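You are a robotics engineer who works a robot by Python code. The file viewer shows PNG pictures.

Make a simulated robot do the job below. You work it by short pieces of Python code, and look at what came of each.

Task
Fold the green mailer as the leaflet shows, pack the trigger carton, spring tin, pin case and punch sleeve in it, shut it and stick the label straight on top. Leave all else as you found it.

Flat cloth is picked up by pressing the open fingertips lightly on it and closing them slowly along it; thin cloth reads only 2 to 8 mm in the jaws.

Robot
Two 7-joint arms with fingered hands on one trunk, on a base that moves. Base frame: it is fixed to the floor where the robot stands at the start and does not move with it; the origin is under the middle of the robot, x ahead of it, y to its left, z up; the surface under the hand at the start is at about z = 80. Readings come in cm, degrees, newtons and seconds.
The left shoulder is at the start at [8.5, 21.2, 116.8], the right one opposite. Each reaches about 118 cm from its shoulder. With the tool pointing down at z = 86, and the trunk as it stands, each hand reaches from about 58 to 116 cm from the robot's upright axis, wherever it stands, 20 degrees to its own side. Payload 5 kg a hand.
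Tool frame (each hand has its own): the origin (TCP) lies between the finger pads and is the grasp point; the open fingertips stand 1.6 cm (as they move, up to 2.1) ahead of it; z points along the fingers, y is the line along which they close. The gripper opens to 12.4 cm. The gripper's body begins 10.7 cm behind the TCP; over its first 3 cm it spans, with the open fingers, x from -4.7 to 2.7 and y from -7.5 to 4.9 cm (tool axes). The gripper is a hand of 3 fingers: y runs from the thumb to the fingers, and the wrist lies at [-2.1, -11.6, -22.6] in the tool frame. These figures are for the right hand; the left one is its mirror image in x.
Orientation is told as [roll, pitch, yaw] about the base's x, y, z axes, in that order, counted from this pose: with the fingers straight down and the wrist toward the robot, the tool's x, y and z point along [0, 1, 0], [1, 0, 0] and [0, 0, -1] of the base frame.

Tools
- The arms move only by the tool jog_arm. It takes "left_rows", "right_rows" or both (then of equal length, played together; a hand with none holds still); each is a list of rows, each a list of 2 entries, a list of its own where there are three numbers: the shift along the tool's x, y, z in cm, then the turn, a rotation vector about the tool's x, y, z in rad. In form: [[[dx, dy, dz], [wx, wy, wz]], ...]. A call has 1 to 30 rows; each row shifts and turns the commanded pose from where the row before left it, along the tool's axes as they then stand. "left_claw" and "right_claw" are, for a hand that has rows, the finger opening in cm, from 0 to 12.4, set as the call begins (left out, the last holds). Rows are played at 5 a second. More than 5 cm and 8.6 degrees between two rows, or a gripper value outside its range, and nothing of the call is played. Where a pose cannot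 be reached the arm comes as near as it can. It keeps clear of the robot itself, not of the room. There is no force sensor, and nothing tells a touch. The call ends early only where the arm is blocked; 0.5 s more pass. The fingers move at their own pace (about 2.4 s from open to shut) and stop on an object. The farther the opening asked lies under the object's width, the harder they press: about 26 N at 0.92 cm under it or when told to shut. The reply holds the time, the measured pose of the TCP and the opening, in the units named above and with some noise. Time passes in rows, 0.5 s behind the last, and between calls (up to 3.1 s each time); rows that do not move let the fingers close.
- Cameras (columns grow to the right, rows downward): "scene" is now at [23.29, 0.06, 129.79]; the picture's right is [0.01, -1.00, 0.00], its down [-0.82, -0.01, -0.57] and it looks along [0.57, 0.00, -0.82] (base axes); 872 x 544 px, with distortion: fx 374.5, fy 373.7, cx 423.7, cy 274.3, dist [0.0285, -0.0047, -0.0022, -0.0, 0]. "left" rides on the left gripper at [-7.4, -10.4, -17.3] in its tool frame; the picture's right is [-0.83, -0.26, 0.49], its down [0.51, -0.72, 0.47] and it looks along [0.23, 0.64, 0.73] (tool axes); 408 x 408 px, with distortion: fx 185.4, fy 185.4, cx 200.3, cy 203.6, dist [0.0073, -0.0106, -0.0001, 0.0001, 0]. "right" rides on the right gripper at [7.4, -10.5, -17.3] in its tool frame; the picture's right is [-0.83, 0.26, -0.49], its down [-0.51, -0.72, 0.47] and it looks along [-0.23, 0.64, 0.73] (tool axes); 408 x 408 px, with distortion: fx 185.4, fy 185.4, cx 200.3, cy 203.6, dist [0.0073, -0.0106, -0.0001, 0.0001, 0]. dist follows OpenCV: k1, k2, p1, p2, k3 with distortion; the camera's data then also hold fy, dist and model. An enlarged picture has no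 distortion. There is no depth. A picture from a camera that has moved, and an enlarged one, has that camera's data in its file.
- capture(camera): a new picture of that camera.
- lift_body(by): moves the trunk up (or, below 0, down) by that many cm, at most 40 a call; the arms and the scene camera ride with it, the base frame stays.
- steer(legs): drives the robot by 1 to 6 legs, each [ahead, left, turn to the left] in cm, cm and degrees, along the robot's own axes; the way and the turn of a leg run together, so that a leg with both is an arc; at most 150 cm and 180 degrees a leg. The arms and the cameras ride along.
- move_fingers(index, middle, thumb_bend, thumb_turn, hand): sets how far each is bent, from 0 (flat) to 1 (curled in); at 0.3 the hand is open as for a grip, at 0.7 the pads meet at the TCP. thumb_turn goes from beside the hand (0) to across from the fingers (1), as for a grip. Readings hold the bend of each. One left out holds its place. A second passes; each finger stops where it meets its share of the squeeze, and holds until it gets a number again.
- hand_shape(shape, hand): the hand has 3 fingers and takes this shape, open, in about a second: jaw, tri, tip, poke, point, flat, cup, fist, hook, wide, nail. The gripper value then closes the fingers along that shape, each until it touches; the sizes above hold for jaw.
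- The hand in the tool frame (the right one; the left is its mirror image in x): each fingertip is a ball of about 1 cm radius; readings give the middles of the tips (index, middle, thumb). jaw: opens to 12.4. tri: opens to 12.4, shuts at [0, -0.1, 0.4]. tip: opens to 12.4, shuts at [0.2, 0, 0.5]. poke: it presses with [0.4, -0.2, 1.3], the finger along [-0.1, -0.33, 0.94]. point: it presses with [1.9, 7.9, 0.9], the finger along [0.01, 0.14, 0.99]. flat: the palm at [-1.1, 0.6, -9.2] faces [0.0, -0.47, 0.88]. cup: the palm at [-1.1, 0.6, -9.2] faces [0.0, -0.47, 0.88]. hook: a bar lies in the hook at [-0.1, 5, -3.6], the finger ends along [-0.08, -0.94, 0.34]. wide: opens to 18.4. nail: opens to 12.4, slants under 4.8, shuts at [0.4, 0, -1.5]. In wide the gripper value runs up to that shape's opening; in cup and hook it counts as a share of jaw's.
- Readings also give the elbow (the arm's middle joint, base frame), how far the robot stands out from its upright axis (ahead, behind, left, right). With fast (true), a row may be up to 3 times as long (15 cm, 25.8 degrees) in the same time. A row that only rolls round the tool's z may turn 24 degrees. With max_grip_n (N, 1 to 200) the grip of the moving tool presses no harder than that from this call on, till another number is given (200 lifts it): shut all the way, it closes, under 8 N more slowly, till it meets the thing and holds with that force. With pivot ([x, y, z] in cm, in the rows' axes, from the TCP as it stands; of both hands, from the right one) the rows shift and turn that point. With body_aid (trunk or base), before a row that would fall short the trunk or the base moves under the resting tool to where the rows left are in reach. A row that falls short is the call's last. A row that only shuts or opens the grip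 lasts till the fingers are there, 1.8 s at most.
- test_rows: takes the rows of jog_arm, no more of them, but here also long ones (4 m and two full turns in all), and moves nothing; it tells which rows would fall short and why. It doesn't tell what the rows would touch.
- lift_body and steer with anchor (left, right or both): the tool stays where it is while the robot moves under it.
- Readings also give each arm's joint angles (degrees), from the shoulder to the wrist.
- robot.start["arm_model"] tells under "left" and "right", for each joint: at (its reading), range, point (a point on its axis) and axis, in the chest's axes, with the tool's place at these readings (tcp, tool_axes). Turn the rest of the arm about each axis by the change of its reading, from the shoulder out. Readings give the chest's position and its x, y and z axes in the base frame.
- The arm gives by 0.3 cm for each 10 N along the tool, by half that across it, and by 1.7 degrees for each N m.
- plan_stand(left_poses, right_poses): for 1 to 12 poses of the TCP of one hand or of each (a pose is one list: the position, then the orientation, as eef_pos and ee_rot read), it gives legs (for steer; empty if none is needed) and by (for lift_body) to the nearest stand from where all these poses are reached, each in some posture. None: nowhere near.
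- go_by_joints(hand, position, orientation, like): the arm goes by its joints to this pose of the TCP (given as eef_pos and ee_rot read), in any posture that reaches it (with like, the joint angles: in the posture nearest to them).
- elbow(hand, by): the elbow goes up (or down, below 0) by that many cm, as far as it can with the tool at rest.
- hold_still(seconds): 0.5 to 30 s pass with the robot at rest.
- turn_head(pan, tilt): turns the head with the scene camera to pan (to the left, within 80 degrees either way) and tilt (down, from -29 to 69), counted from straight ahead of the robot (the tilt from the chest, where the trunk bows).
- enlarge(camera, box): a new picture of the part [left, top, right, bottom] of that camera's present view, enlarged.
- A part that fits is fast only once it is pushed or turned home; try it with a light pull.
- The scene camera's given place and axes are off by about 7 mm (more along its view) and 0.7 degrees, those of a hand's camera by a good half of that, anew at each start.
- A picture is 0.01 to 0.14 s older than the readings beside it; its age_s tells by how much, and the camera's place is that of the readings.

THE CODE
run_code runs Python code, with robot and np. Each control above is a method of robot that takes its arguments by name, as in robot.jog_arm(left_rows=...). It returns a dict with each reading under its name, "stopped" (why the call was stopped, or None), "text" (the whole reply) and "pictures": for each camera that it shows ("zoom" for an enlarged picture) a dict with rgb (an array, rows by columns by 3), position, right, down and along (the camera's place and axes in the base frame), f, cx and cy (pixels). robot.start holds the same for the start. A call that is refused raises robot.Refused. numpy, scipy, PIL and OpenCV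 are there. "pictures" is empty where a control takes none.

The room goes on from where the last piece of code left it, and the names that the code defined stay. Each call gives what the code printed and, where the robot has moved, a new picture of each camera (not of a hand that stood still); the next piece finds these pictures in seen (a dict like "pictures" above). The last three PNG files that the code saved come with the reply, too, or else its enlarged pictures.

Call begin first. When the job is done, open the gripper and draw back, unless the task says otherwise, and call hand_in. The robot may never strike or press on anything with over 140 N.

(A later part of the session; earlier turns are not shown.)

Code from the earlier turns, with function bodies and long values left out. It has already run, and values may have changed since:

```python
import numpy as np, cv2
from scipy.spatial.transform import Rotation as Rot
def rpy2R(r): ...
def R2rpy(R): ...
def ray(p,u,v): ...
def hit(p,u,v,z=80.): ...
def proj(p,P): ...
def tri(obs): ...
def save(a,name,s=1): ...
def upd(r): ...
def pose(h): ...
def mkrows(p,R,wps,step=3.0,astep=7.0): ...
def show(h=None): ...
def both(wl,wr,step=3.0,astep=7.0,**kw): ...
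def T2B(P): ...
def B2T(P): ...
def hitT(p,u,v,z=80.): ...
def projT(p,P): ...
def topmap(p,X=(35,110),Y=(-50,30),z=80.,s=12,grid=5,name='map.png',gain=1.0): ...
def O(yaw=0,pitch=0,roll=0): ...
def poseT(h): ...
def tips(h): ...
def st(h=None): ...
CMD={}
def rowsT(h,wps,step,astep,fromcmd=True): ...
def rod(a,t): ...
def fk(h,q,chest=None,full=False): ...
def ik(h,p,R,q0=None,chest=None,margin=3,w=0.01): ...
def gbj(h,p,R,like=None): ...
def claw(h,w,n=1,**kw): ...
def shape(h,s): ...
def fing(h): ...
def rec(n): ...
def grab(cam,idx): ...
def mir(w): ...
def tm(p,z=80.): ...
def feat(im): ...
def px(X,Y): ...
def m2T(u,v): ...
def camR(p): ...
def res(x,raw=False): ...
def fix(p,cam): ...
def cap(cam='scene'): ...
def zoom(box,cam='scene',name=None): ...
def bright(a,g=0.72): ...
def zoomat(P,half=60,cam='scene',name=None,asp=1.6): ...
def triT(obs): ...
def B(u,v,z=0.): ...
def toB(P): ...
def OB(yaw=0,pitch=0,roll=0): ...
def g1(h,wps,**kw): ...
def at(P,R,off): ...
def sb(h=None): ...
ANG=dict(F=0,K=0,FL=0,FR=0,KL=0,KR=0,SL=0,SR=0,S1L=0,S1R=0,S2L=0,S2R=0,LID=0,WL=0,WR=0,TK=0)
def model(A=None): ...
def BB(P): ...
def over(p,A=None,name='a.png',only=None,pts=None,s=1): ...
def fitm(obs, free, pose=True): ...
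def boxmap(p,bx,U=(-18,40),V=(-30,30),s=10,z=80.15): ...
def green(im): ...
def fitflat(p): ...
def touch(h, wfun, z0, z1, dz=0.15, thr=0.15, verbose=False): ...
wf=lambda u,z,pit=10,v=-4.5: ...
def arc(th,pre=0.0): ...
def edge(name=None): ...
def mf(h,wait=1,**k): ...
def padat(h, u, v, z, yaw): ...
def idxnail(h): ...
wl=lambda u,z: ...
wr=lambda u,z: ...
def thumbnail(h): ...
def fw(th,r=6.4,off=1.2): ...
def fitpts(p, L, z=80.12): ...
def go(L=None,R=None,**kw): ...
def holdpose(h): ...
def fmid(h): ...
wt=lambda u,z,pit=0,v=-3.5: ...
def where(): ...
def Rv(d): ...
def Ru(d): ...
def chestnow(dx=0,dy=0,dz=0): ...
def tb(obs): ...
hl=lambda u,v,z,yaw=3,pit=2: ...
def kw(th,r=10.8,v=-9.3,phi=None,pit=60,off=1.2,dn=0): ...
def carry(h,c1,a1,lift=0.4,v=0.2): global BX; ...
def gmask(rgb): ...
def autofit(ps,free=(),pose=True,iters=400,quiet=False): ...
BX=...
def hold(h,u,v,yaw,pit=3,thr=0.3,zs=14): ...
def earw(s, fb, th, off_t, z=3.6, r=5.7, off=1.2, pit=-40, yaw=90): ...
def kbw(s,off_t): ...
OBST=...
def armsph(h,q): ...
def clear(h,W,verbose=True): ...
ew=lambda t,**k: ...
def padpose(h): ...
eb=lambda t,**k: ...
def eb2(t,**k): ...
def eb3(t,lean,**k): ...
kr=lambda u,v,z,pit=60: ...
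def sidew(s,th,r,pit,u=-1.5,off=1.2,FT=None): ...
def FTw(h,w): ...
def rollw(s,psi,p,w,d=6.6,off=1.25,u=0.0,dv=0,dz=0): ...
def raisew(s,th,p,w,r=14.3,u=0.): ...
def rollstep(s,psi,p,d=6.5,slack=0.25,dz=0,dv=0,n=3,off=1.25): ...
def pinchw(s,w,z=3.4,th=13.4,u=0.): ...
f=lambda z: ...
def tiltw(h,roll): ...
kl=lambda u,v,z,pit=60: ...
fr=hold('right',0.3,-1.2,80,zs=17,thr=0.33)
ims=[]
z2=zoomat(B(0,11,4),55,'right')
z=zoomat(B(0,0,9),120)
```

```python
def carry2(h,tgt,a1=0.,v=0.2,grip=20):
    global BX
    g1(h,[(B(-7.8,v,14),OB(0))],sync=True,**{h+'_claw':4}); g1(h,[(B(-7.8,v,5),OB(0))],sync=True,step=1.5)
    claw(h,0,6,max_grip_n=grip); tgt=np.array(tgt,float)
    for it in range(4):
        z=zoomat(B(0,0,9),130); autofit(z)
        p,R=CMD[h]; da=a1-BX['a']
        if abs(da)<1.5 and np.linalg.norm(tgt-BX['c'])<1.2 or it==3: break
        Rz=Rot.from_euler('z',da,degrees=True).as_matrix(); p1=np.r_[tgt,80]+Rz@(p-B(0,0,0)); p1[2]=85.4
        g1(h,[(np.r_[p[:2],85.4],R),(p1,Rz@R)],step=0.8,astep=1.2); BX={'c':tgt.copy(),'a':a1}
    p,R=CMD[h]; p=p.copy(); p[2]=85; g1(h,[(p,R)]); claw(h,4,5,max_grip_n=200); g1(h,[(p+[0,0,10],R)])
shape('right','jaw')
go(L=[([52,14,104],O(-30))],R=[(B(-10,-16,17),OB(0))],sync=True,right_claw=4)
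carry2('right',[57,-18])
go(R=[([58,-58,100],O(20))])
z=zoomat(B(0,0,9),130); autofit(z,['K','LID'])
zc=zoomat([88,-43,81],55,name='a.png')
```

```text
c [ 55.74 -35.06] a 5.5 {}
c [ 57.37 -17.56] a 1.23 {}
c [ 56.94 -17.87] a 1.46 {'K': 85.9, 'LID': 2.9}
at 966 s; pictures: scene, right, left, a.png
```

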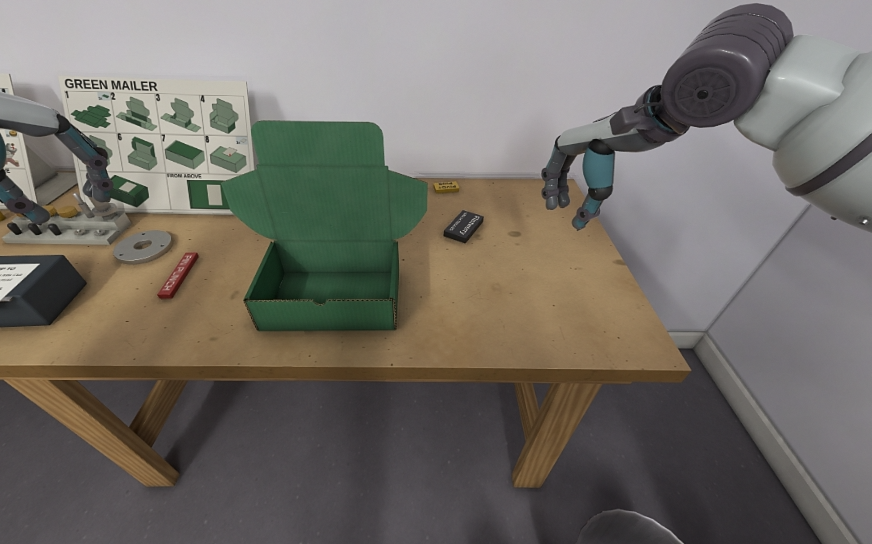

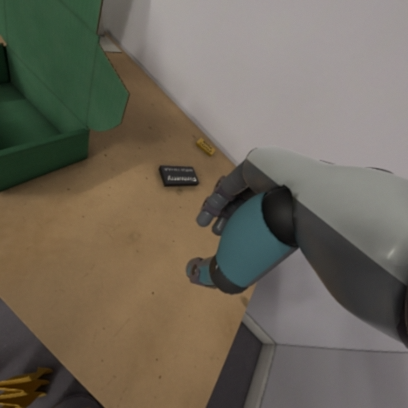

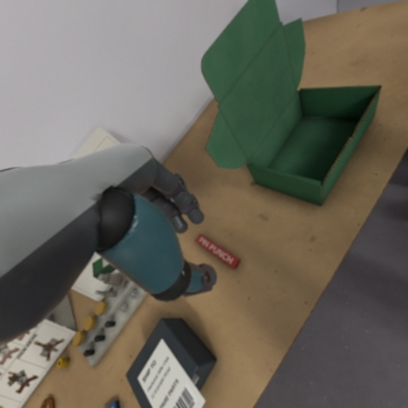

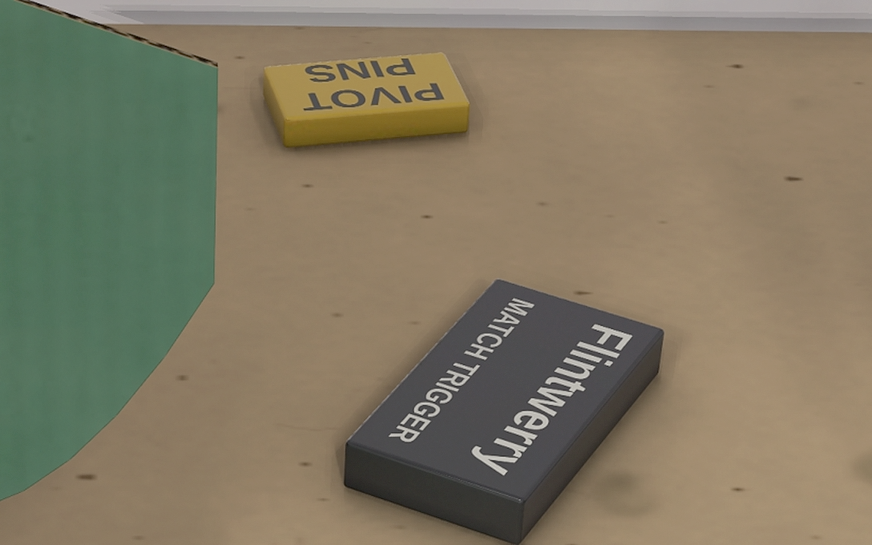

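```python
def item(p,bot,top,corners):
    P=hitT(p,*bot,80.); o,r=ray(p,*top); o=B2T(o); r=B2T(r); t=((P-o)[:2]@r[:2])/(r[:2]@r[:2]); h=(o+r*t)[2]-80
    C=np.array([hitT(p,*c,80+h)[:2] for c in corners]); c=C.mean(0)
    e1=(C[1]-C[0]+C[2]-C[3])/2; e2=(C[3]-C[0]+C[2]-C[1])/2
    print('h',round(h,2),'c',c,'e1',round(np.linalg.norm(e1),2),round(np.degrees(np.arctan2(e1[1],e1[0])),1),'e2',round(np.linalg.norm(e2),2),round(np.degrees(np.arctan2(e2[1],e2[0])),1)); return c
item(zc,(344,486),(346,444),[(346,444),(497,279),(664,329),(524,503)])
item(zc,(284,147),(283,120),[(283,120),(263,67),(444,52),(470,104)])
print('wall',hitT(zc,300,27,80),hitT(zc,800,32,80))
zs=zoomat([63,13,81],45,name='a.png')
```

```text
h 1.52 c [ 81.11 -44.74] e1 10.37 -29.2 e2 5.7 -118.9
h 1.04 c [100.12 -41.14] e1 3.75 10.2 e2 6.6 -79.0
wall [106.3  -39.03  80.  ] [106.4  -57.43  80.  ]
at 966 s; pictures: a.png
```

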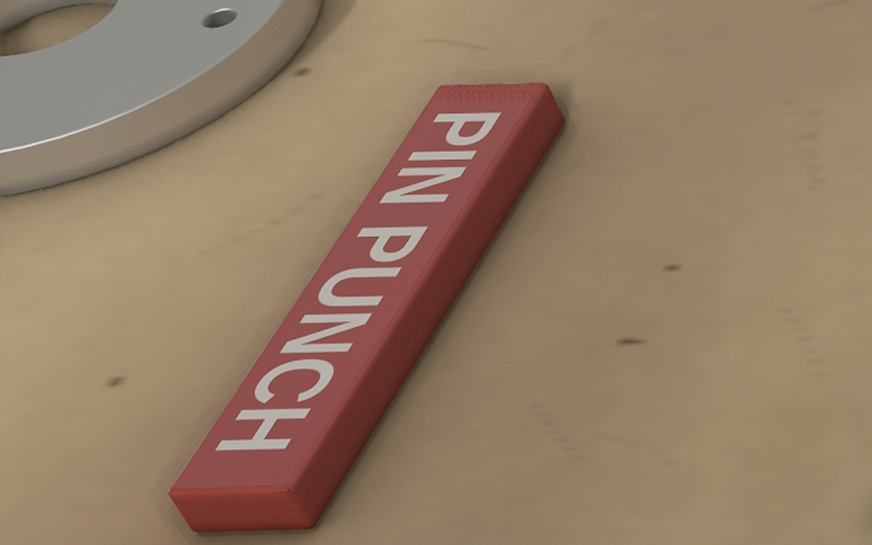

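```python
item(zs,(312,529),(290,489),[(169,491),(441,84),(547,83),(290,489)])
zt=None
cc=np.array([81.11,-44.74]); yaw=60.9
Rg=O(yaw); ctr=lambda z:(np.r_[cc,80+z]-Rg@np.array([-0.15,0,0]),Rg)
W=[([72,-54,98],O(yaw)),ctr(10),ctr(3)]; clear('right',W)
go(R=W,sync=True,right_claw=8.0,step=2.5)
go(R=[ctr(2.4)],sync=True)
zc_,e=touch('right',ctr,2.3,1.5,dz=0.12,thr=0.15); print(zc_,e); st('right')
z2=zoomat([*cc,81],60,'right'); save(bright(z2['rgb']),'b.png',1.2)
```

```text
h 1.09 c [62.92 14.25] e1 12.65 3.0 e2 2.31 -87.9
right {} [105.  21. -65.  48.  90. -64. -43.]
1.459999999999999 0.12999999999999545
R [ 81.08 -44.83  81.6 ] rpy [ 0.4  0.  60.7] w 7.66 tips [[82.72, -40.04, 81.05], [84.87, -41.36, 81.18], [78.62, -49.17, 81.38]] J [105.7, 21.1, -69.0, 46.6, 93.7, -61.9, -44.0]
at 974 s; pictures: scene, right, b.png
```

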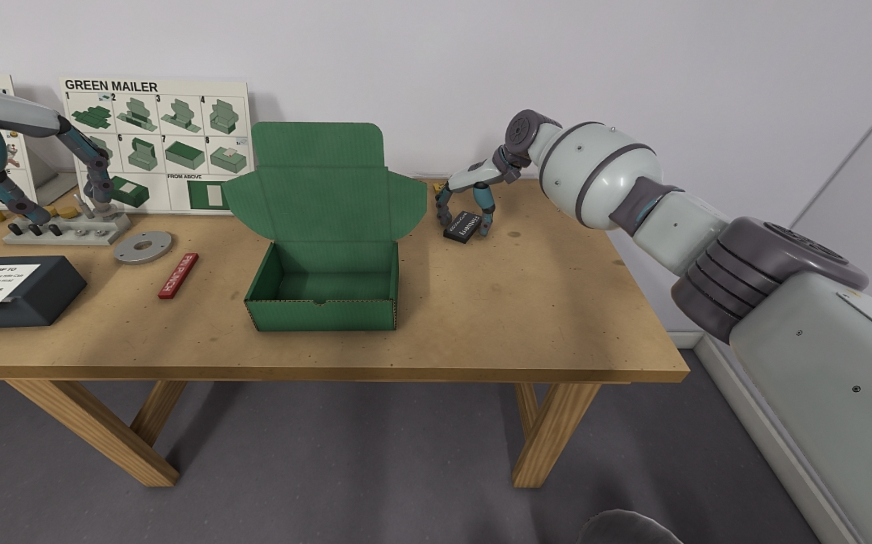

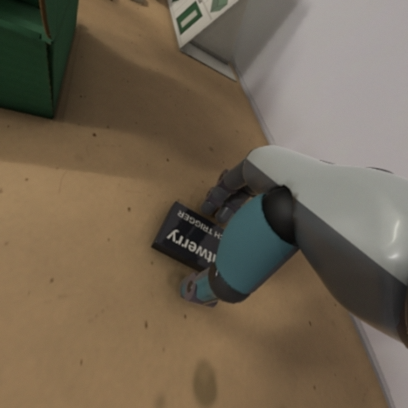

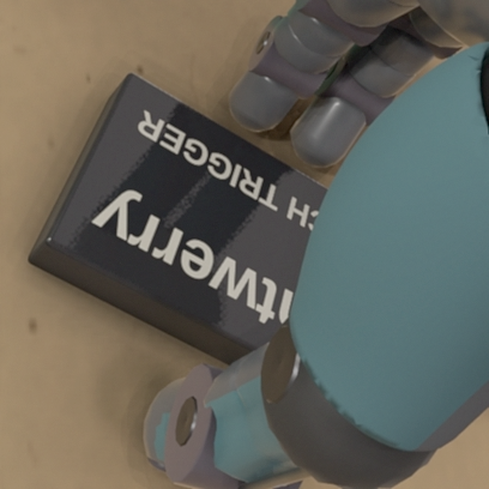

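```python
Rg=O(yaw,-1); go(R=[ctr(1.6)])
claw('right',4.5,6,max_grip_n=15); st('right')
go(R=[ctr(3),ctr(12)],step=1.2); st('right')
z2=zoomat(poseT('right')[0],60,'right'); save(bright(z2['rgb']),'b.png',1.2)
W=[([66,-48,96],O(75,-1)),(B(0,-26,17),OB(90,-1)),(B(0.7,-4.0,15),OB(90,-1))]
go(R=W,step=2); sb('right')
z=zoomat(B(0,-2,8),90,name='a.png')
```

```text
R [ 80.92 -44.79  81.78] rpy [ 0.  -0.9 60.7] w 5.14 tips [[81.82, -41.27, 81.33], [84.06, -42.49, 81.47], [79.15, -48.03, 81.33]] J [105.3, 21.7, -68.5, 47.6, 93.8, -61.2, -44.0]
R [ 81.09 -44.82  92.  ] rpy [ 0.  -1.  60.7] w 5.17 tips [[81.98, -41.3, 91.55], [84.28, -42.43, 91.55], [79.34, -48.17, 91.68]] J [111.7, 23.1, -68.8, 50.6, 94.9, -66.5, -39.3]
err right [-0.01  0.28 -0.28] 0.5
R tcp [ 0.7  -4.28 15.28] rpy [ 0.4 -1.  89.7] w 5.17 tips [[-0.22, -0.77, 14.84], [2.34, -0.64, 14.82], [0.67, -8.0, 14.81]] bend [0.54, 0.53, 0.54, 1.0]
at 985 s; pictures: scene, right, b.png, a.png
```

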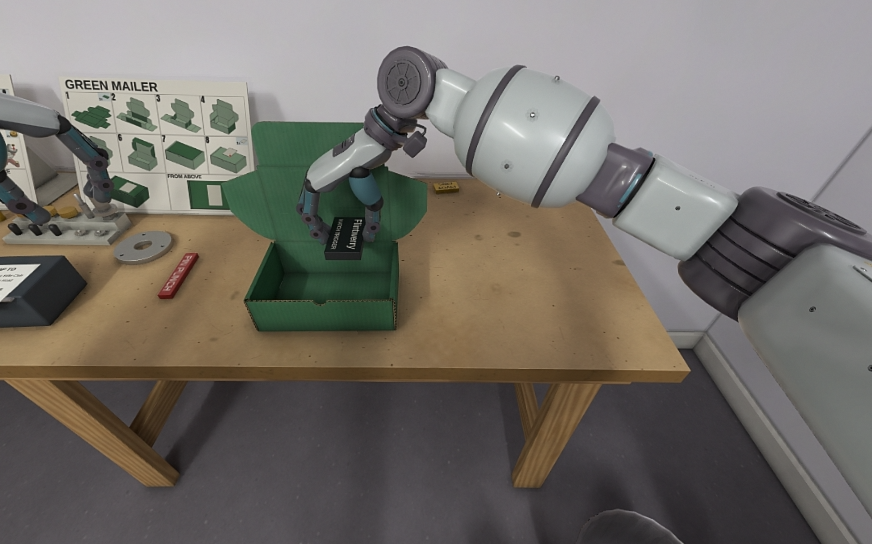

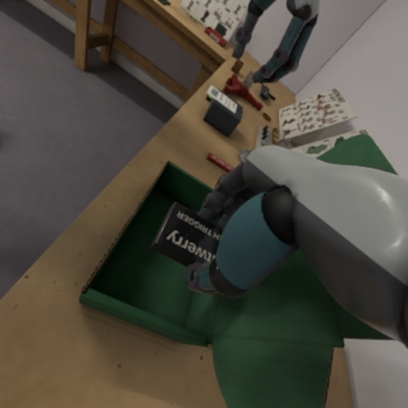

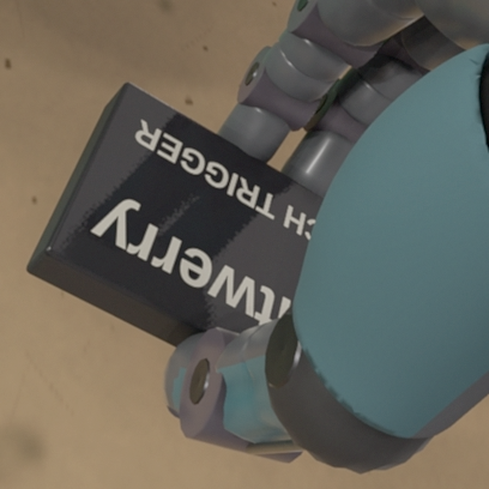

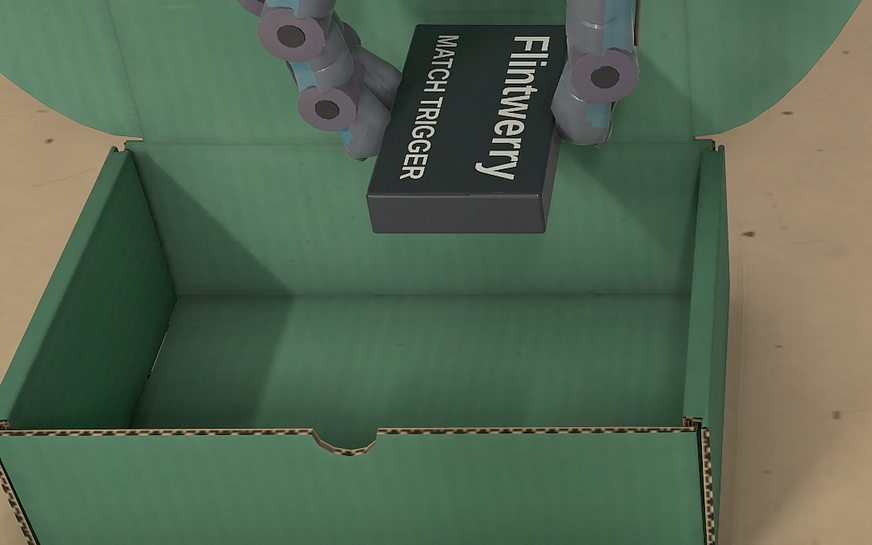

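```python
pl=lambda z:(B(0.5,-4.0,z),OB(87,-1))
go(R=[pl(8),pl(3)],sync=True,step=1.5); go(R=[pl(2.0)],sync=True,step=0.4); sb('right')
claw('right',6.6,4)
go(R=[pl(6),pl(14),(B(-2,-26,20),OB(50))],step=2)
z=zoomat(B(0,0,9),130); autofit(z,['K','LID']); z=zoomat(B(0,-2,5),80,name='a.png')
```

```text
err right [-0.28 -0.24  0.21] 0.4
R tcp [ 0.32 -3.98  2.07] rpy [-0.3 -1.2 86.7] w 5.17 tips [[-0.42, -0.42, 1.63], [2.14, -0.43, 1.64], [0.1, -7.68, 1.58]] bend [0.54, 0.53, 0.54, 1.0]
c [ 56.91 -17.89] a 1.42 {'K': 85.5, 'LID': 3.7}
at 994 s; pictures: scene, right, a.png
```

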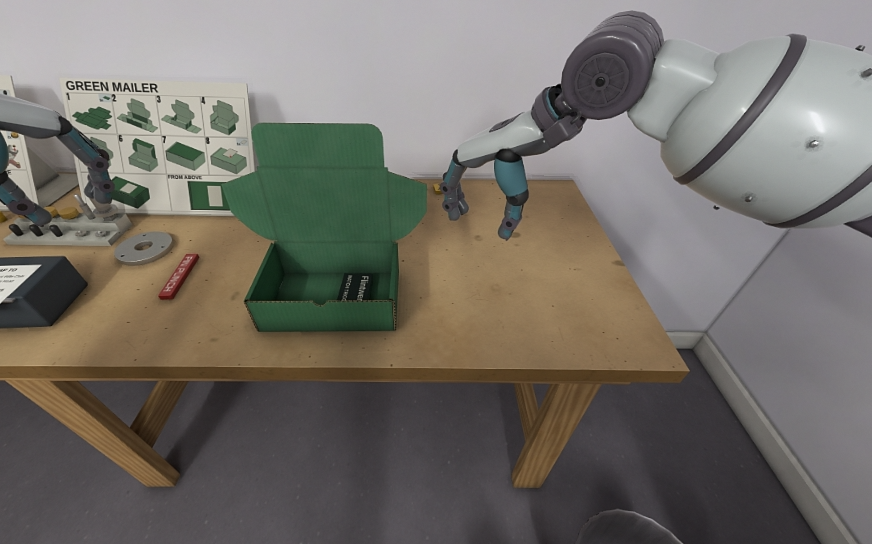

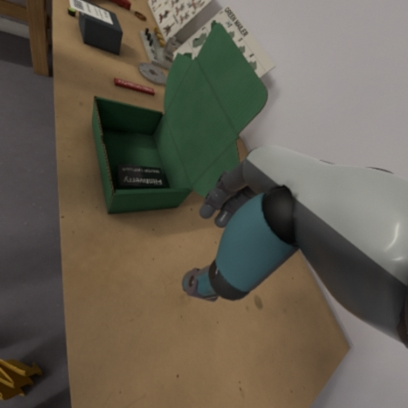

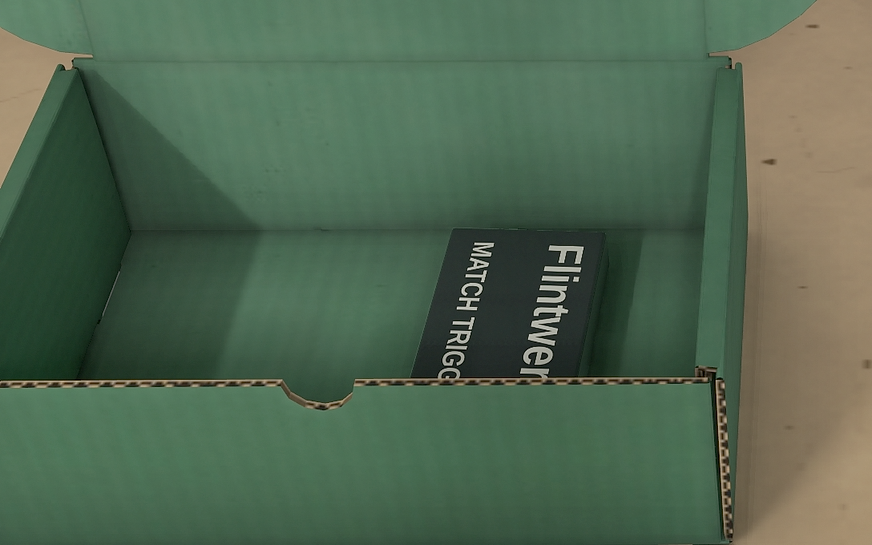

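```python
claw('right',6.6,1,max_grip_n=200)
go(R=[([48,-52,104],O(125,-15))],L=[([46,6,106],O(-10))],step=2.5)
c=cap('right'); save(bright(c['rgb']),'a.png',2); cr=c
```

```text
at 997 s; pictures: scene, right, left, a.png
```

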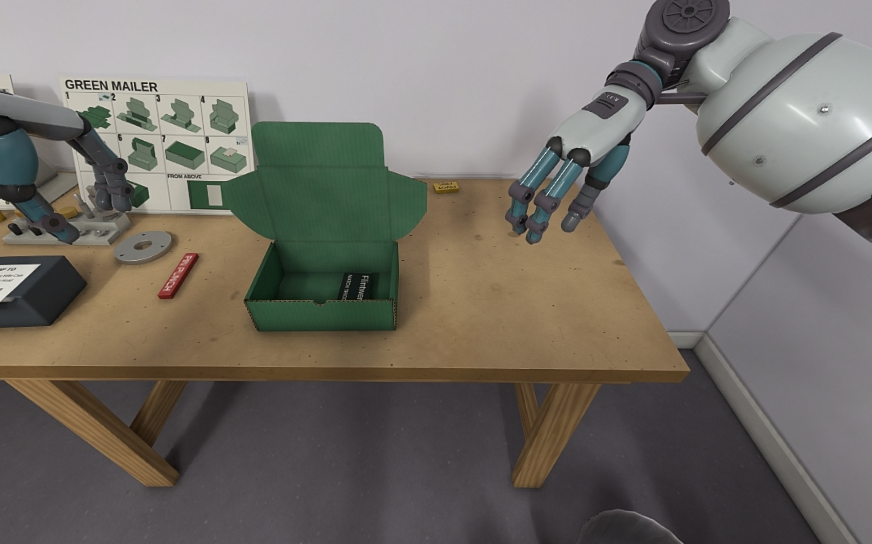

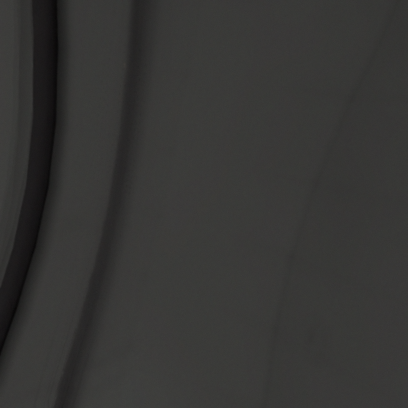

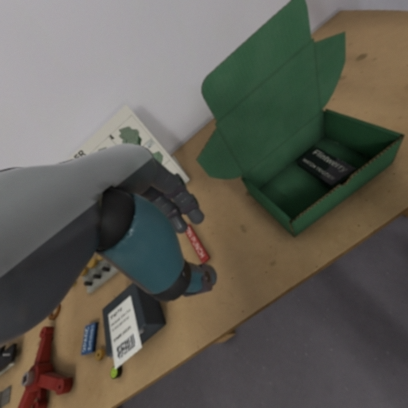

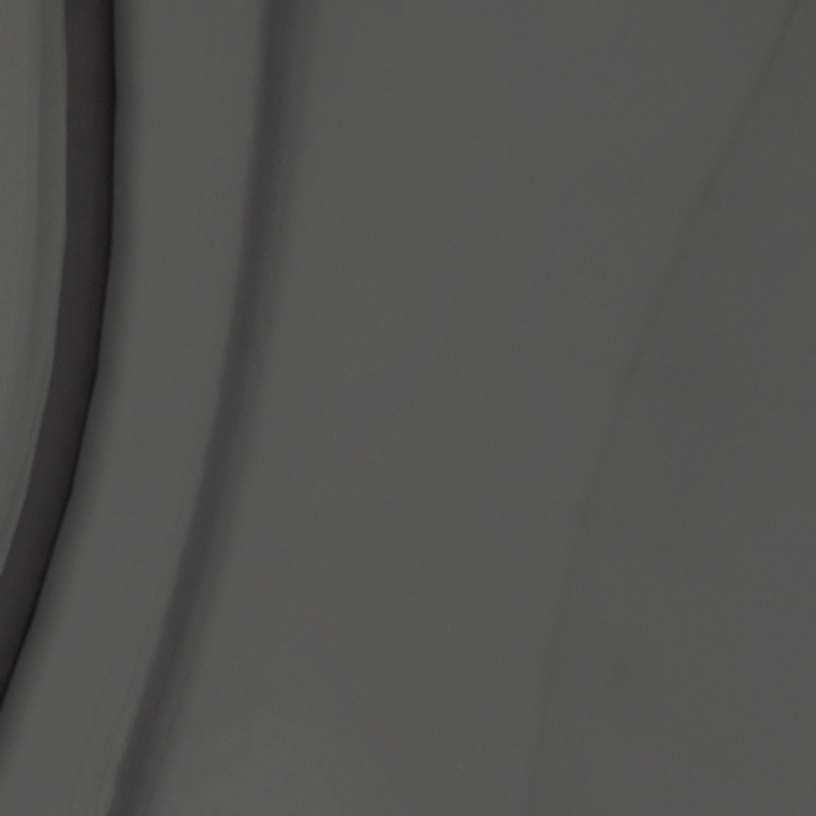

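```python
go(R=[([50,-52,104],O(92,10))],step=2.5)
c=cap('right'); save(bright(c['rgb']),'a.png',1.6); cr=c
```

```text
at 999 s; pictures: scene, right, a.png
```

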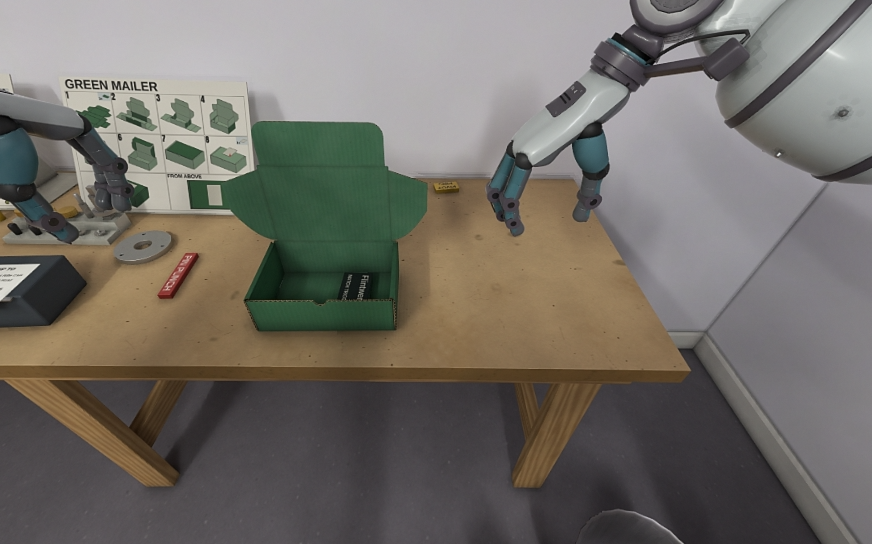

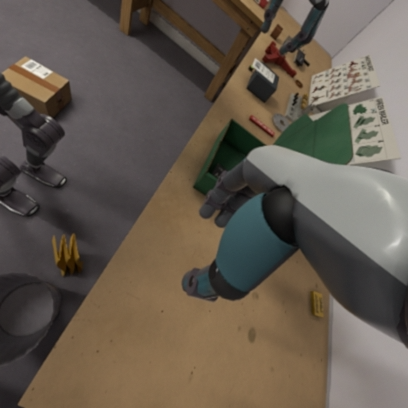

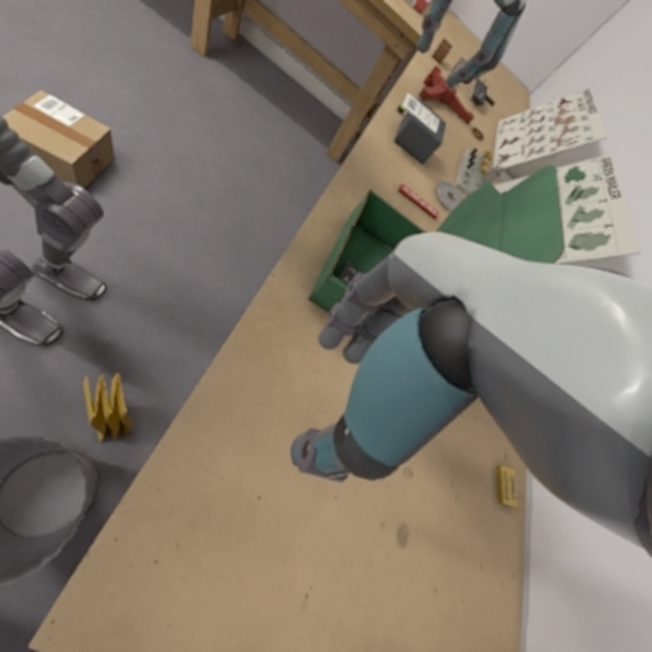

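```python
for n,q in [('box near',(54,117)),('box right',(71,101)),('toe L',(66,181)),('heel L',(22,167)),('toe R',(39,208)),('bench leg',(126,34)),('leg2',(210,99)),('yellow',(70,268))]: print(n,hitT(cr,*q,0))
where()
```

```text
box near [-40.15  10.46  -0.  ]
box right [-42.34  28.68   0.  ]
toe L [ -7.05 -22.22   0.  ]
heel L [-28.4  -27.83  -0.  ]
toe R [ -6.77 -42.54   0.  ]
bench leg [-64.5  130.05   0.  ]
leg2 [ 33.61 132.48   0.  ]
yellow [ 24.94 -61.46   0.  ]
robot [-17.83 -34.92] 0.10000000000000142 cam [  6.42 -35.   132.59]
at 999 s; pictures: none, as the robot has not moved
```

```python
go(R=[([44,-66,107],O(20))],L=[([43,6,107],O(0))],step=2.5)
r=upd(robot.steer(legs=[[5,0,0],[0,58,0]])); CMD.clear(); where(); st()
upd(robot.turn_head(pan=15,tilt=46))
```

```text
err right [ 0.31 -0.04  0.  ] 0.2
robot [-12.72  22.96] 0.3999999999999986 cam [ 11.03  22.88 132.54]
L [ 47.28  64.01 107.26] rpy [0.  0.1 0.4] w 4.68 tips [[50.74, 63.08, 106.76], [50.7, 65.58, 106.71], [43.59, 63.96, 106.87]] J [118.3, 85.8, -67.8, 126.4, 76.7, -77.0, 41.5]
R [ 48.47  -7.67 107.16] rpy [-0.1 -0.2 20.2] w 6.49 tips [[52.14, -5.4, 106.63], [53.04, -7.69, 106.64], [44.28, -9.2, 106.69]] J [113.9, 78.4, -62.7, 127.6, 82.0, -74.0, 30.6]
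at 1010 s; pictures: scene, right, left
```

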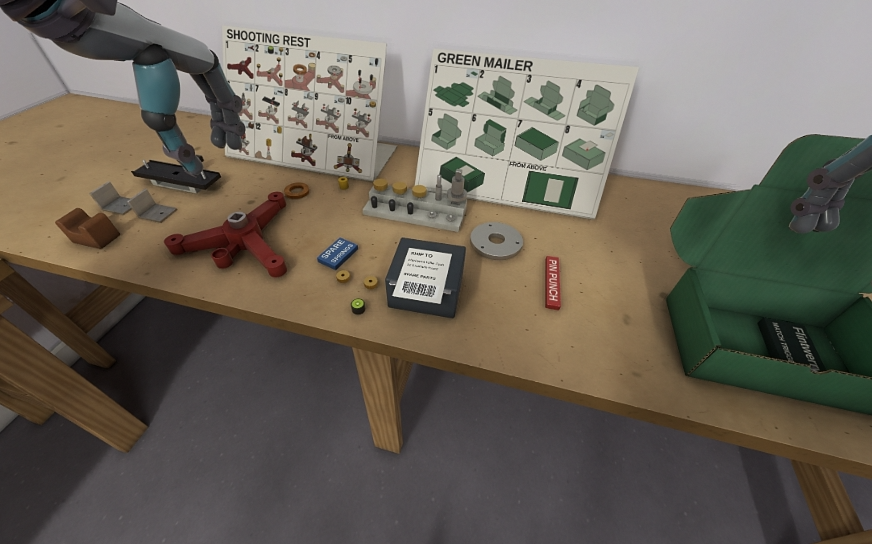

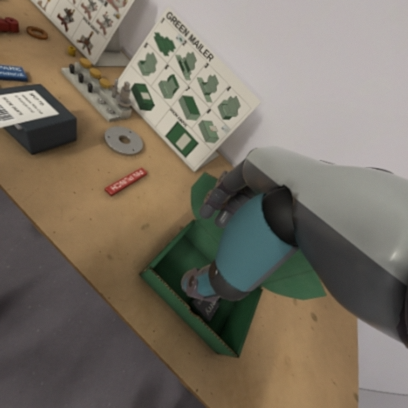

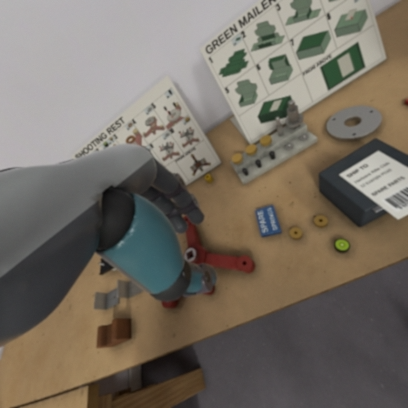

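```python
zt=zoom([300,225,400,320],name='a.png'); zl=zoom([370,228,490,325],name='b.png'); zl2=zoom([310,130,408,228],'left'); save(bright(zl2['rgb']),'c.png',1.5)
```

```text
at 1010 s; pictures: a.png, b.png, c.png
```

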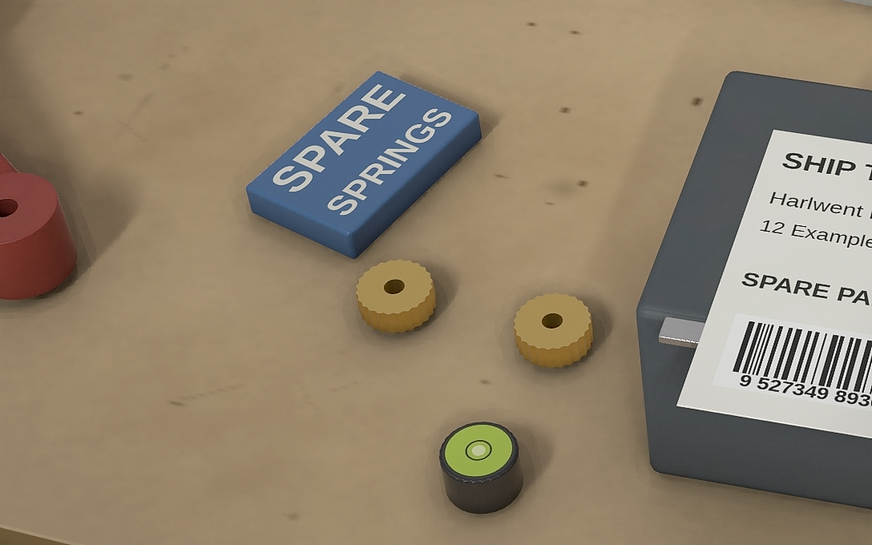

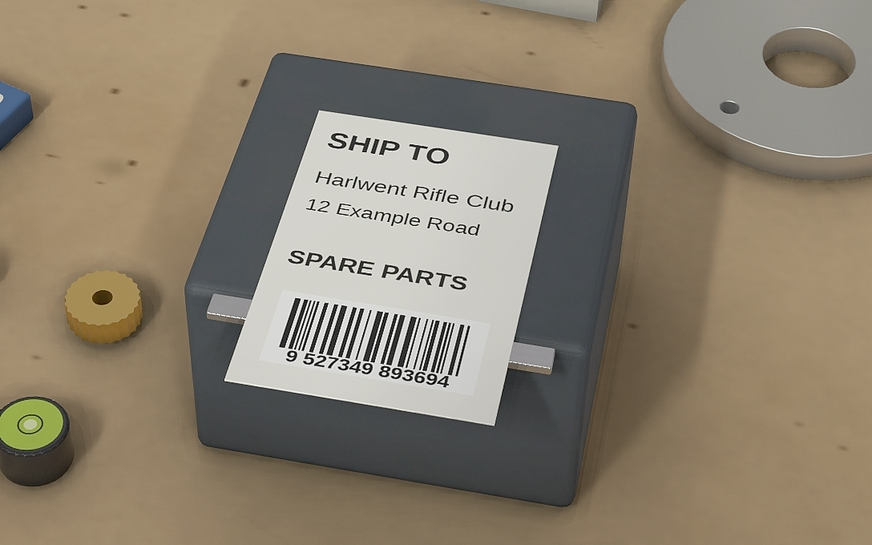

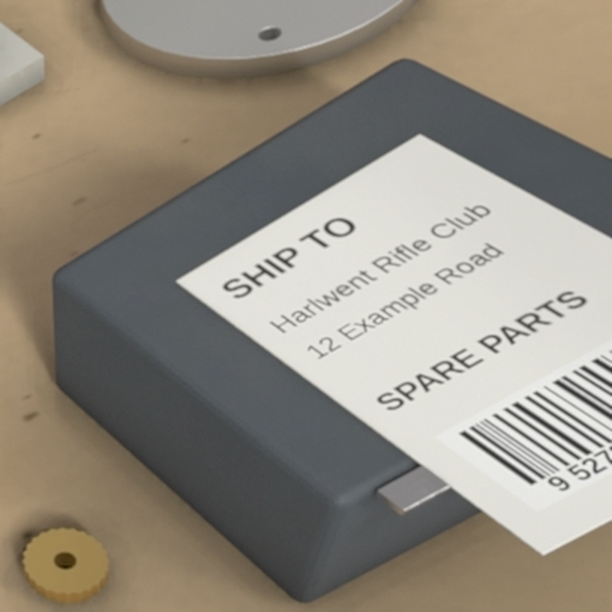

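```python
ct=item(zt,(354,258),(352,233),[(246,186),(379,71),(479,112),(352,233)])
print('nuts',hitT(zt,395,287,81),hitT(zt,553,321,81),'foot',hitT(zt,10,208,83.5))
LB={}
for n,a,b in [('farL',(319,111),(177,282)),('farR',(558,146),(420,135)),('nearL',(224,381),(544,555)),('dispfarL',(277,54),(55,275)),('dispnearL',(187,288),(338,500)),('barL',(207,317),(402,514))]:
    LB[n],e=triT([(zl,*a),(zl2,b[0]/1.5,b[1]/1.5)]); print(n,LB[n],e)
print(hitT(zl,495,425,LB['nearL'][2]),hitT(zl,203,443,80),hitT(zl,572,505,80))
```

```text
h 1.16 c [58.93 55.91] e1 7.04 -14.6 e2 4.5 -103.6
nuts [53.22 52.26 81.  ] [53.24 46.75 81.  ] foot [50.91 64.24 83.5 ]
farL [57.08 40.35 87.61] [0.03, 0.03]
farR [57.6  32.79 87.64] [0.04, 0.04]
nearL [45.72 39.56 87.64] [0.05, 0.05]
dispfarL [59.56 42.56 87.37] [0.02, 0.02]
dispnearL [49.02 41.8  87.4 ] [0.11, 0.11]
barL [48.08 40.91 87.35] [0.04, 0.04]
[46.23 32.   87.64] [49.12 41.88 80.  ] [49.97 30.15 80.  ]
at 1010 s; pictures: none, as the robot has not moved
```

```python
OBST['disp']=([45,30,80],[61,43,88]); OBST['rest']=([47,61,80],[75,95,88]); OBST['leaf2']=([85,53,80],[104,100,110])
cc=np.array([58.93,55.91]); yaw=-104
Rg=O(yaw,-1); ctr=lambda z:(np.r_[cc,80+z]-Rg@np.array([0.15,0,0]),Rg)
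W=[([54,58,100],O(-70)),ctr(10),ctr(3.5)]; clear('left',W); go(L=W,test=True,sync=True)
go(L=W,sync=True,left_claw=6.3,step=2.5)
go(L=[ctr(2.4)],sync=True)
zc_,e=touch('left',ctr,2.3,1.3,dz=0.12,thr=0.17); print(zc_,e); st('left')
z2=zoomat([*cc,81],60,'left'); save(bright(z2['rgb']),'b.png',1.2); z=zoomat([*cc,82],45,name='a.png')
```

```text
left {'rest': (5.0, 10)} [ 97.  56. -65.  84. 113. -85. -81.]
every row is in reach
left fingertips at the last pose, as now bent (base frame): [[31.8, 70.9, 83.0], [34.3, 71.3, 83.0], [31.6, 78.0, 83.0]]
err left [-0.11 -0.05 -0.4 ] 0.8
1.2199999999999989 0.25
L [58.89 56.   81.62] rpy [   0.2   -0.5 -104.6] w 6.26 tips [[57.17, 52.23, 81.14], [59.41, 51.65, 81.23], [60.01, 60.09, 81.12]] J [100.6, 56.4, -73.5, 83.6, 115.9, -81.2, -83.3]
at 1020 s; pictures: scene, left, b.png, a.png
```

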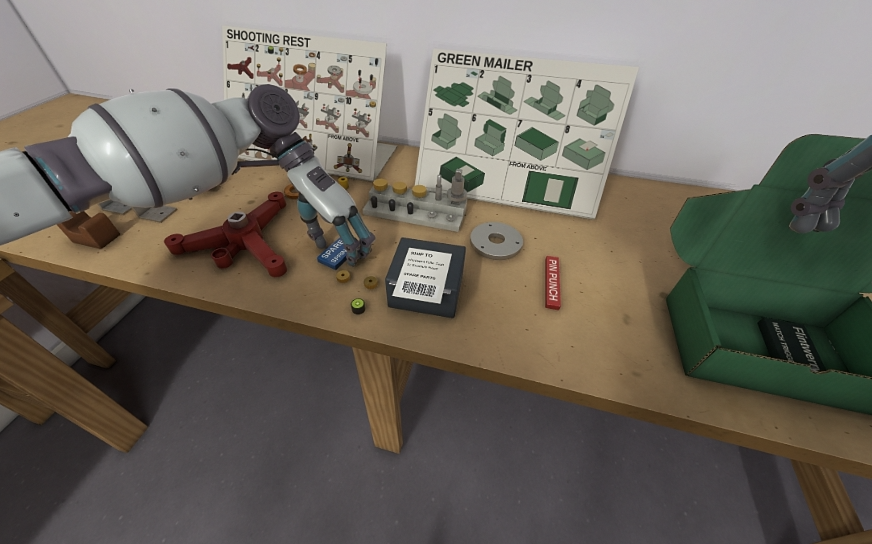

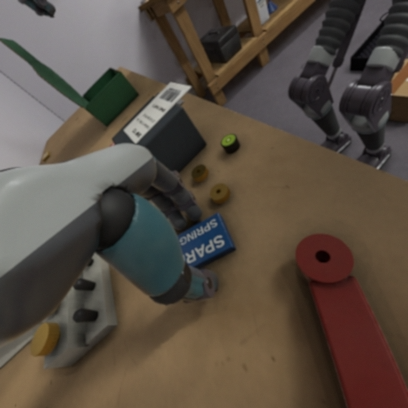

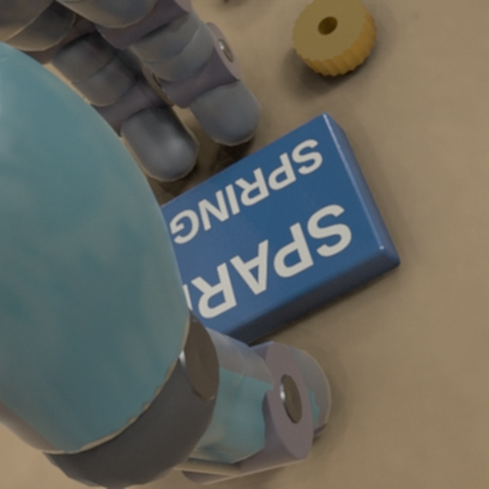

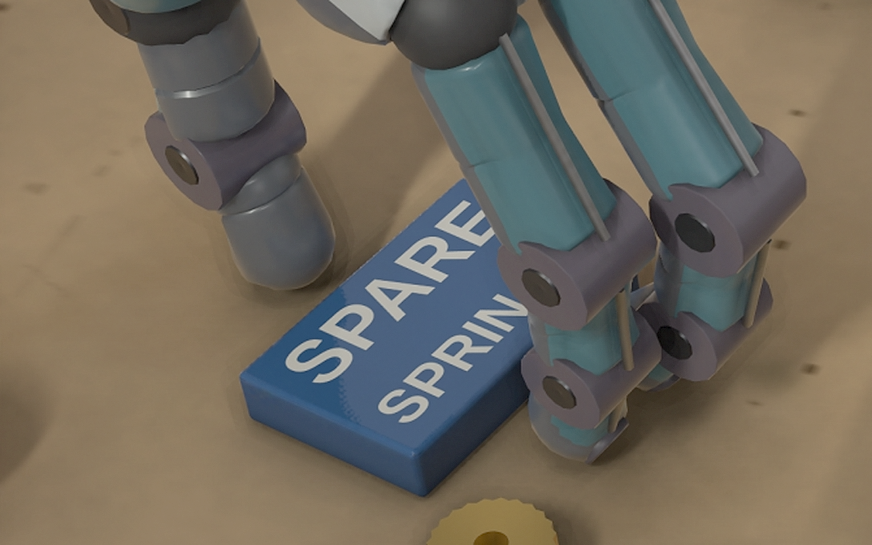

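```python
go(L=[ctr(1.45)])
claw('left',3.6,6,max_grip_n=10); st('left')
go(L=[ctr(2.5),ctr(4)],step=0.6); st('left')
z=zoomat([*cc,84],45,name='a.png')
```

```text
L [58.86 56.03 81.66] rpy [   0.1   -0.7 -104.5] w 4.06 tips [[57.3, 53.52, 81.2], [59.64, 52.81, 81.26], [59.69, 59.13, 81.18]] J [100.6, 56.5, -73.4, 83.6, 116.0, -81.3, -83.3]
L [58.85 55.76 84.22] rpy [  -0.1   -0.8 -104.5] w 4.08 tips [[57.27, 53.25, 83.77], [59.62, 52.54, 83.82], [59.67, 58.86, 83.74]] J [101.7, 56.8, -72.3, 84.4, 116.4, -82.9, -81.8]
at 1024 s; pictures: scene, left, a.png
```

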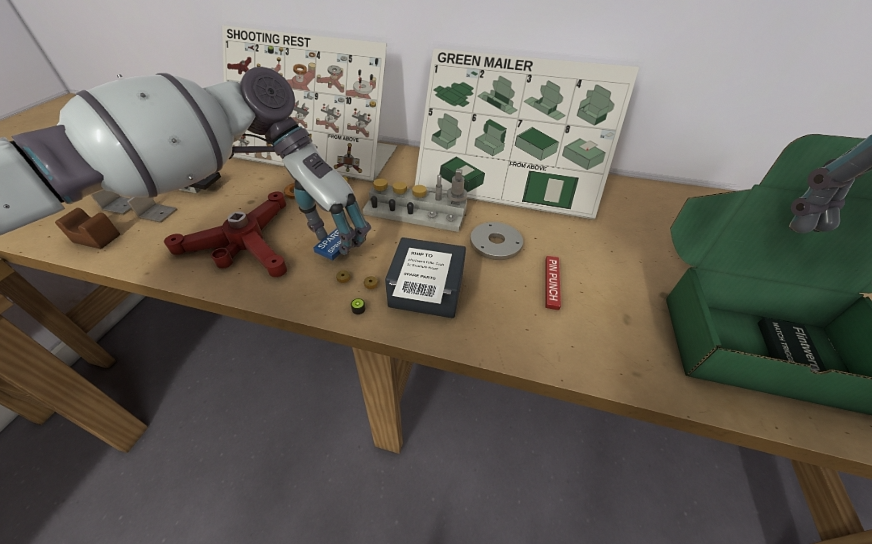

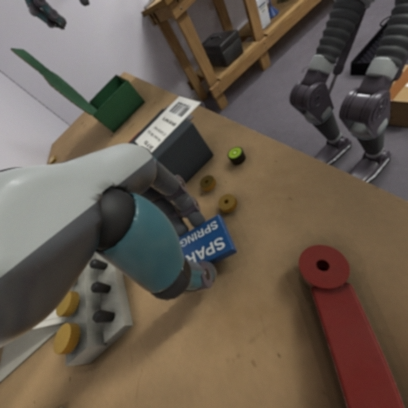

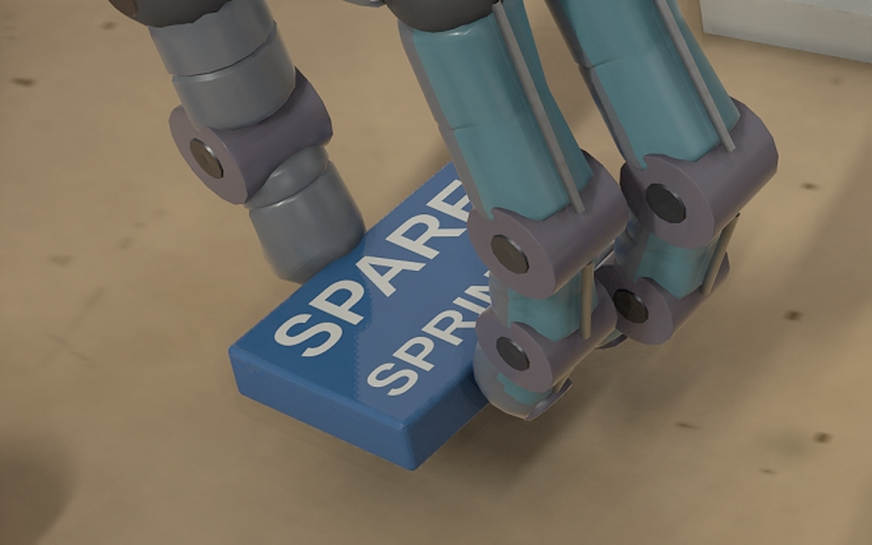

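```python
go(L=[ctr(8),ctr(13),([56,55,94],O(-92,-1))],step=1.0,astep=4)
r=upd(robot.steer(legs=[[0,-41,0]])); CMD.clear(); where(); st('left')
upd(robot.turn_head(pan=0,tilt=44))
z=zoomat(B(0,0,9),130); autofit(z,['K','LID'])
go(L=[(B(0,18,14),OB(-88,-1)),(B(0.8,4.6,13),OB(-88,-1))],step=1.2); sb('left')
z=zoomat(B(0,2,8),90,name='a.png')
```

```text
robot [-12.64 -18.2 ] 0.5 cam [ 10.87 -15.61 132.24]
L [56.31 14.46 94.14] rpy [ -0.2  -0.9 -92.2] w 4.01 tips [[55.32, 11.66, 93.7], [57.76, 11.47, 93.74], [56.46, 17.65, 93.65]] J [106.0, 63.0, -69.4, 95.0, 117.2, -79.6, -63.6]
c [ 56.95 -17.9 ] a 1.47 {'K': 85.7, 'LID': 2.4}
L tcp [ 0.79  4.47 12.86] rpy [ -0.1  -0.8 -87.9] w 4.06 tips [[0.0, 1.61, 12.41], [2.39, 1.71, 12.56], [0.66, 7.87, 12.39]] bend [0.58, 0.58, 0.57, 1.0]
at 1038 s; pictures: scene, right, left, a.png
```

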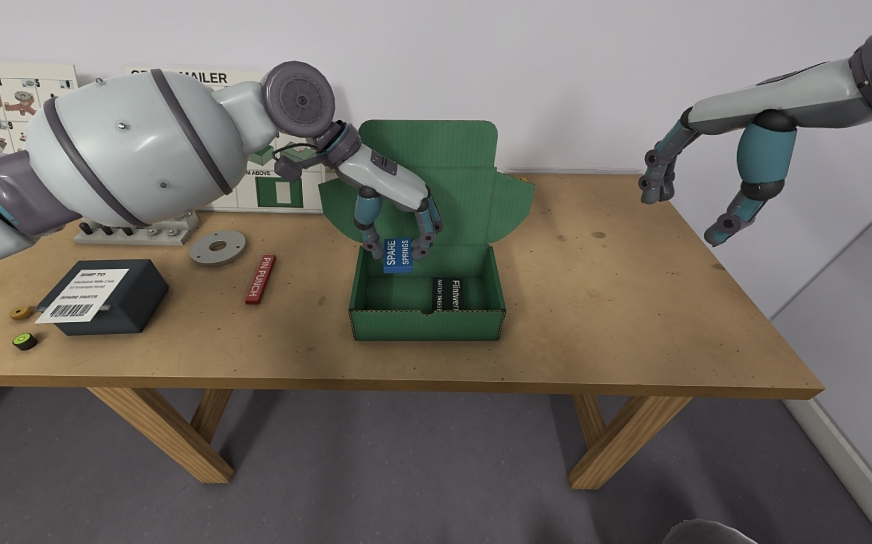

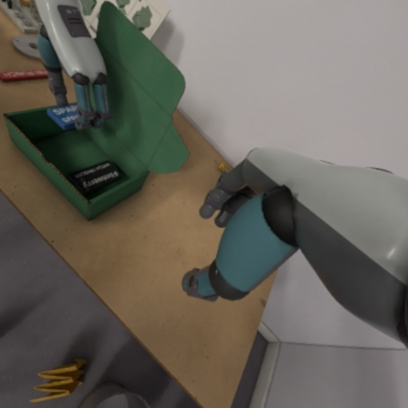

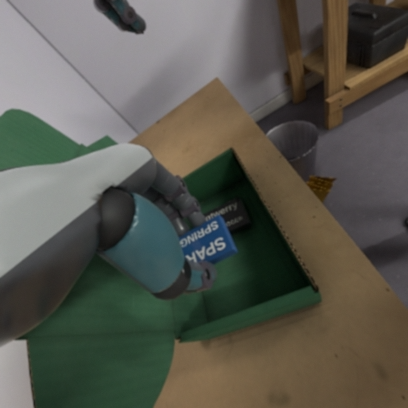

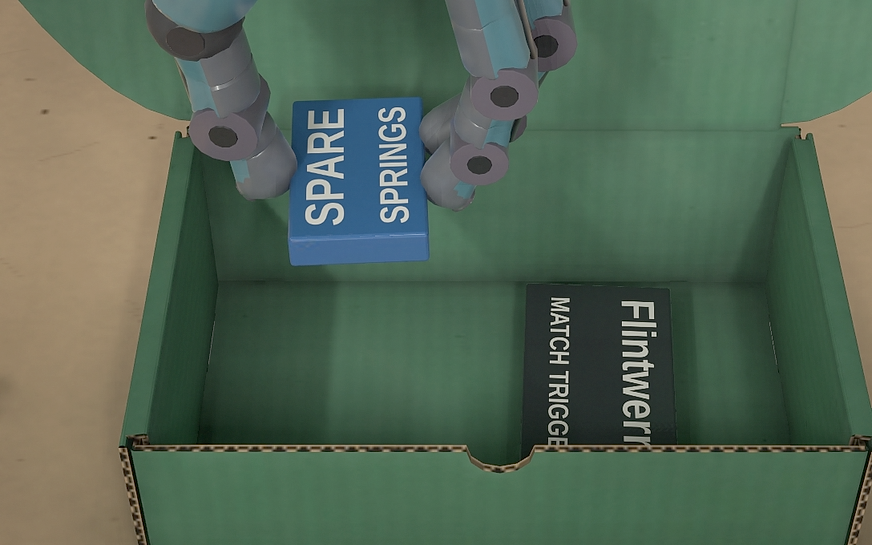

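```python
pl=lambda z:(B(0.6,4.1,z),OB(-87,-1))
go(L=[pl(8),pl(3)],sync=True,step=1.2); go(L=[pl(1.9)],sync=True,step=0.4); sb('left')
claw('left',5.2,4,max_grip_n=200)
go(L=[pl(6),pl(14),(B(-4,28,20),OB(-50))],step=2)
z=zoomat(B(0,0,9),130); autofit(z,['K','LID']); z=zoomat(B(0,0,5),80,name='a.png')
cc=np.array([100.12,-41.14])
for dx in (0,8,14):
  for yaw in (10.5,100.5):
    print(dx,yaw,ik('right',np.r_[cc,81.5],O(yaw),None,chestnow(dx,-15)))
```

```text
L tcp [0.54 4.05 1.89] rpy [ -0.1  -1.  -86.9] w 3.89 tips [[-0.19, 1.18, 1.45], [2.21, 1.34, 1.51], [0.41, 7.41, 1.44]] bend [0.59, 0.58, 0.57, 1.0]
err left [0.18 0.24 0.2 ] 0.4
c [ 56.95 -17.91] a 1.51 {'K': 86.3, 'LID': 1.0}
0 10.5 (array([110.15,  -1.62, -40.62,   8.97,  40.95, -46.47,  -2.7 ]), np.float64(1.7768913675820854))
0 100.5 (array([ 113.01,    3.76,  -69.4 ,    8.95,  104.93,  -73.22, -100.16]), np.float64(12.910351925171467))
8 10.5 (array([107.4 ,  18.26, -76.1 ,  49.54,  58.79, -53.81,  25.27]), np.float64(0.0011410075915188884))
8 100.5 (array([112.78,   3.83, -70.52,   8.95, 106.33, -80.08, -99.12]), np.float64(6.822936733180543))
14 10.5 (array([105.78,  26.22, -77.68,  67.11,  54.2 , -57.65,  35.95]), np.float64(0.0011961872360673283))
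14 100.5 (array([112.33,   3.79, -69.79,   8.96, 105.9 , -85.28, -98.33]), np.float64(2.2846893513090074))
at 1048 s; pictures: scene, left, a.png
```

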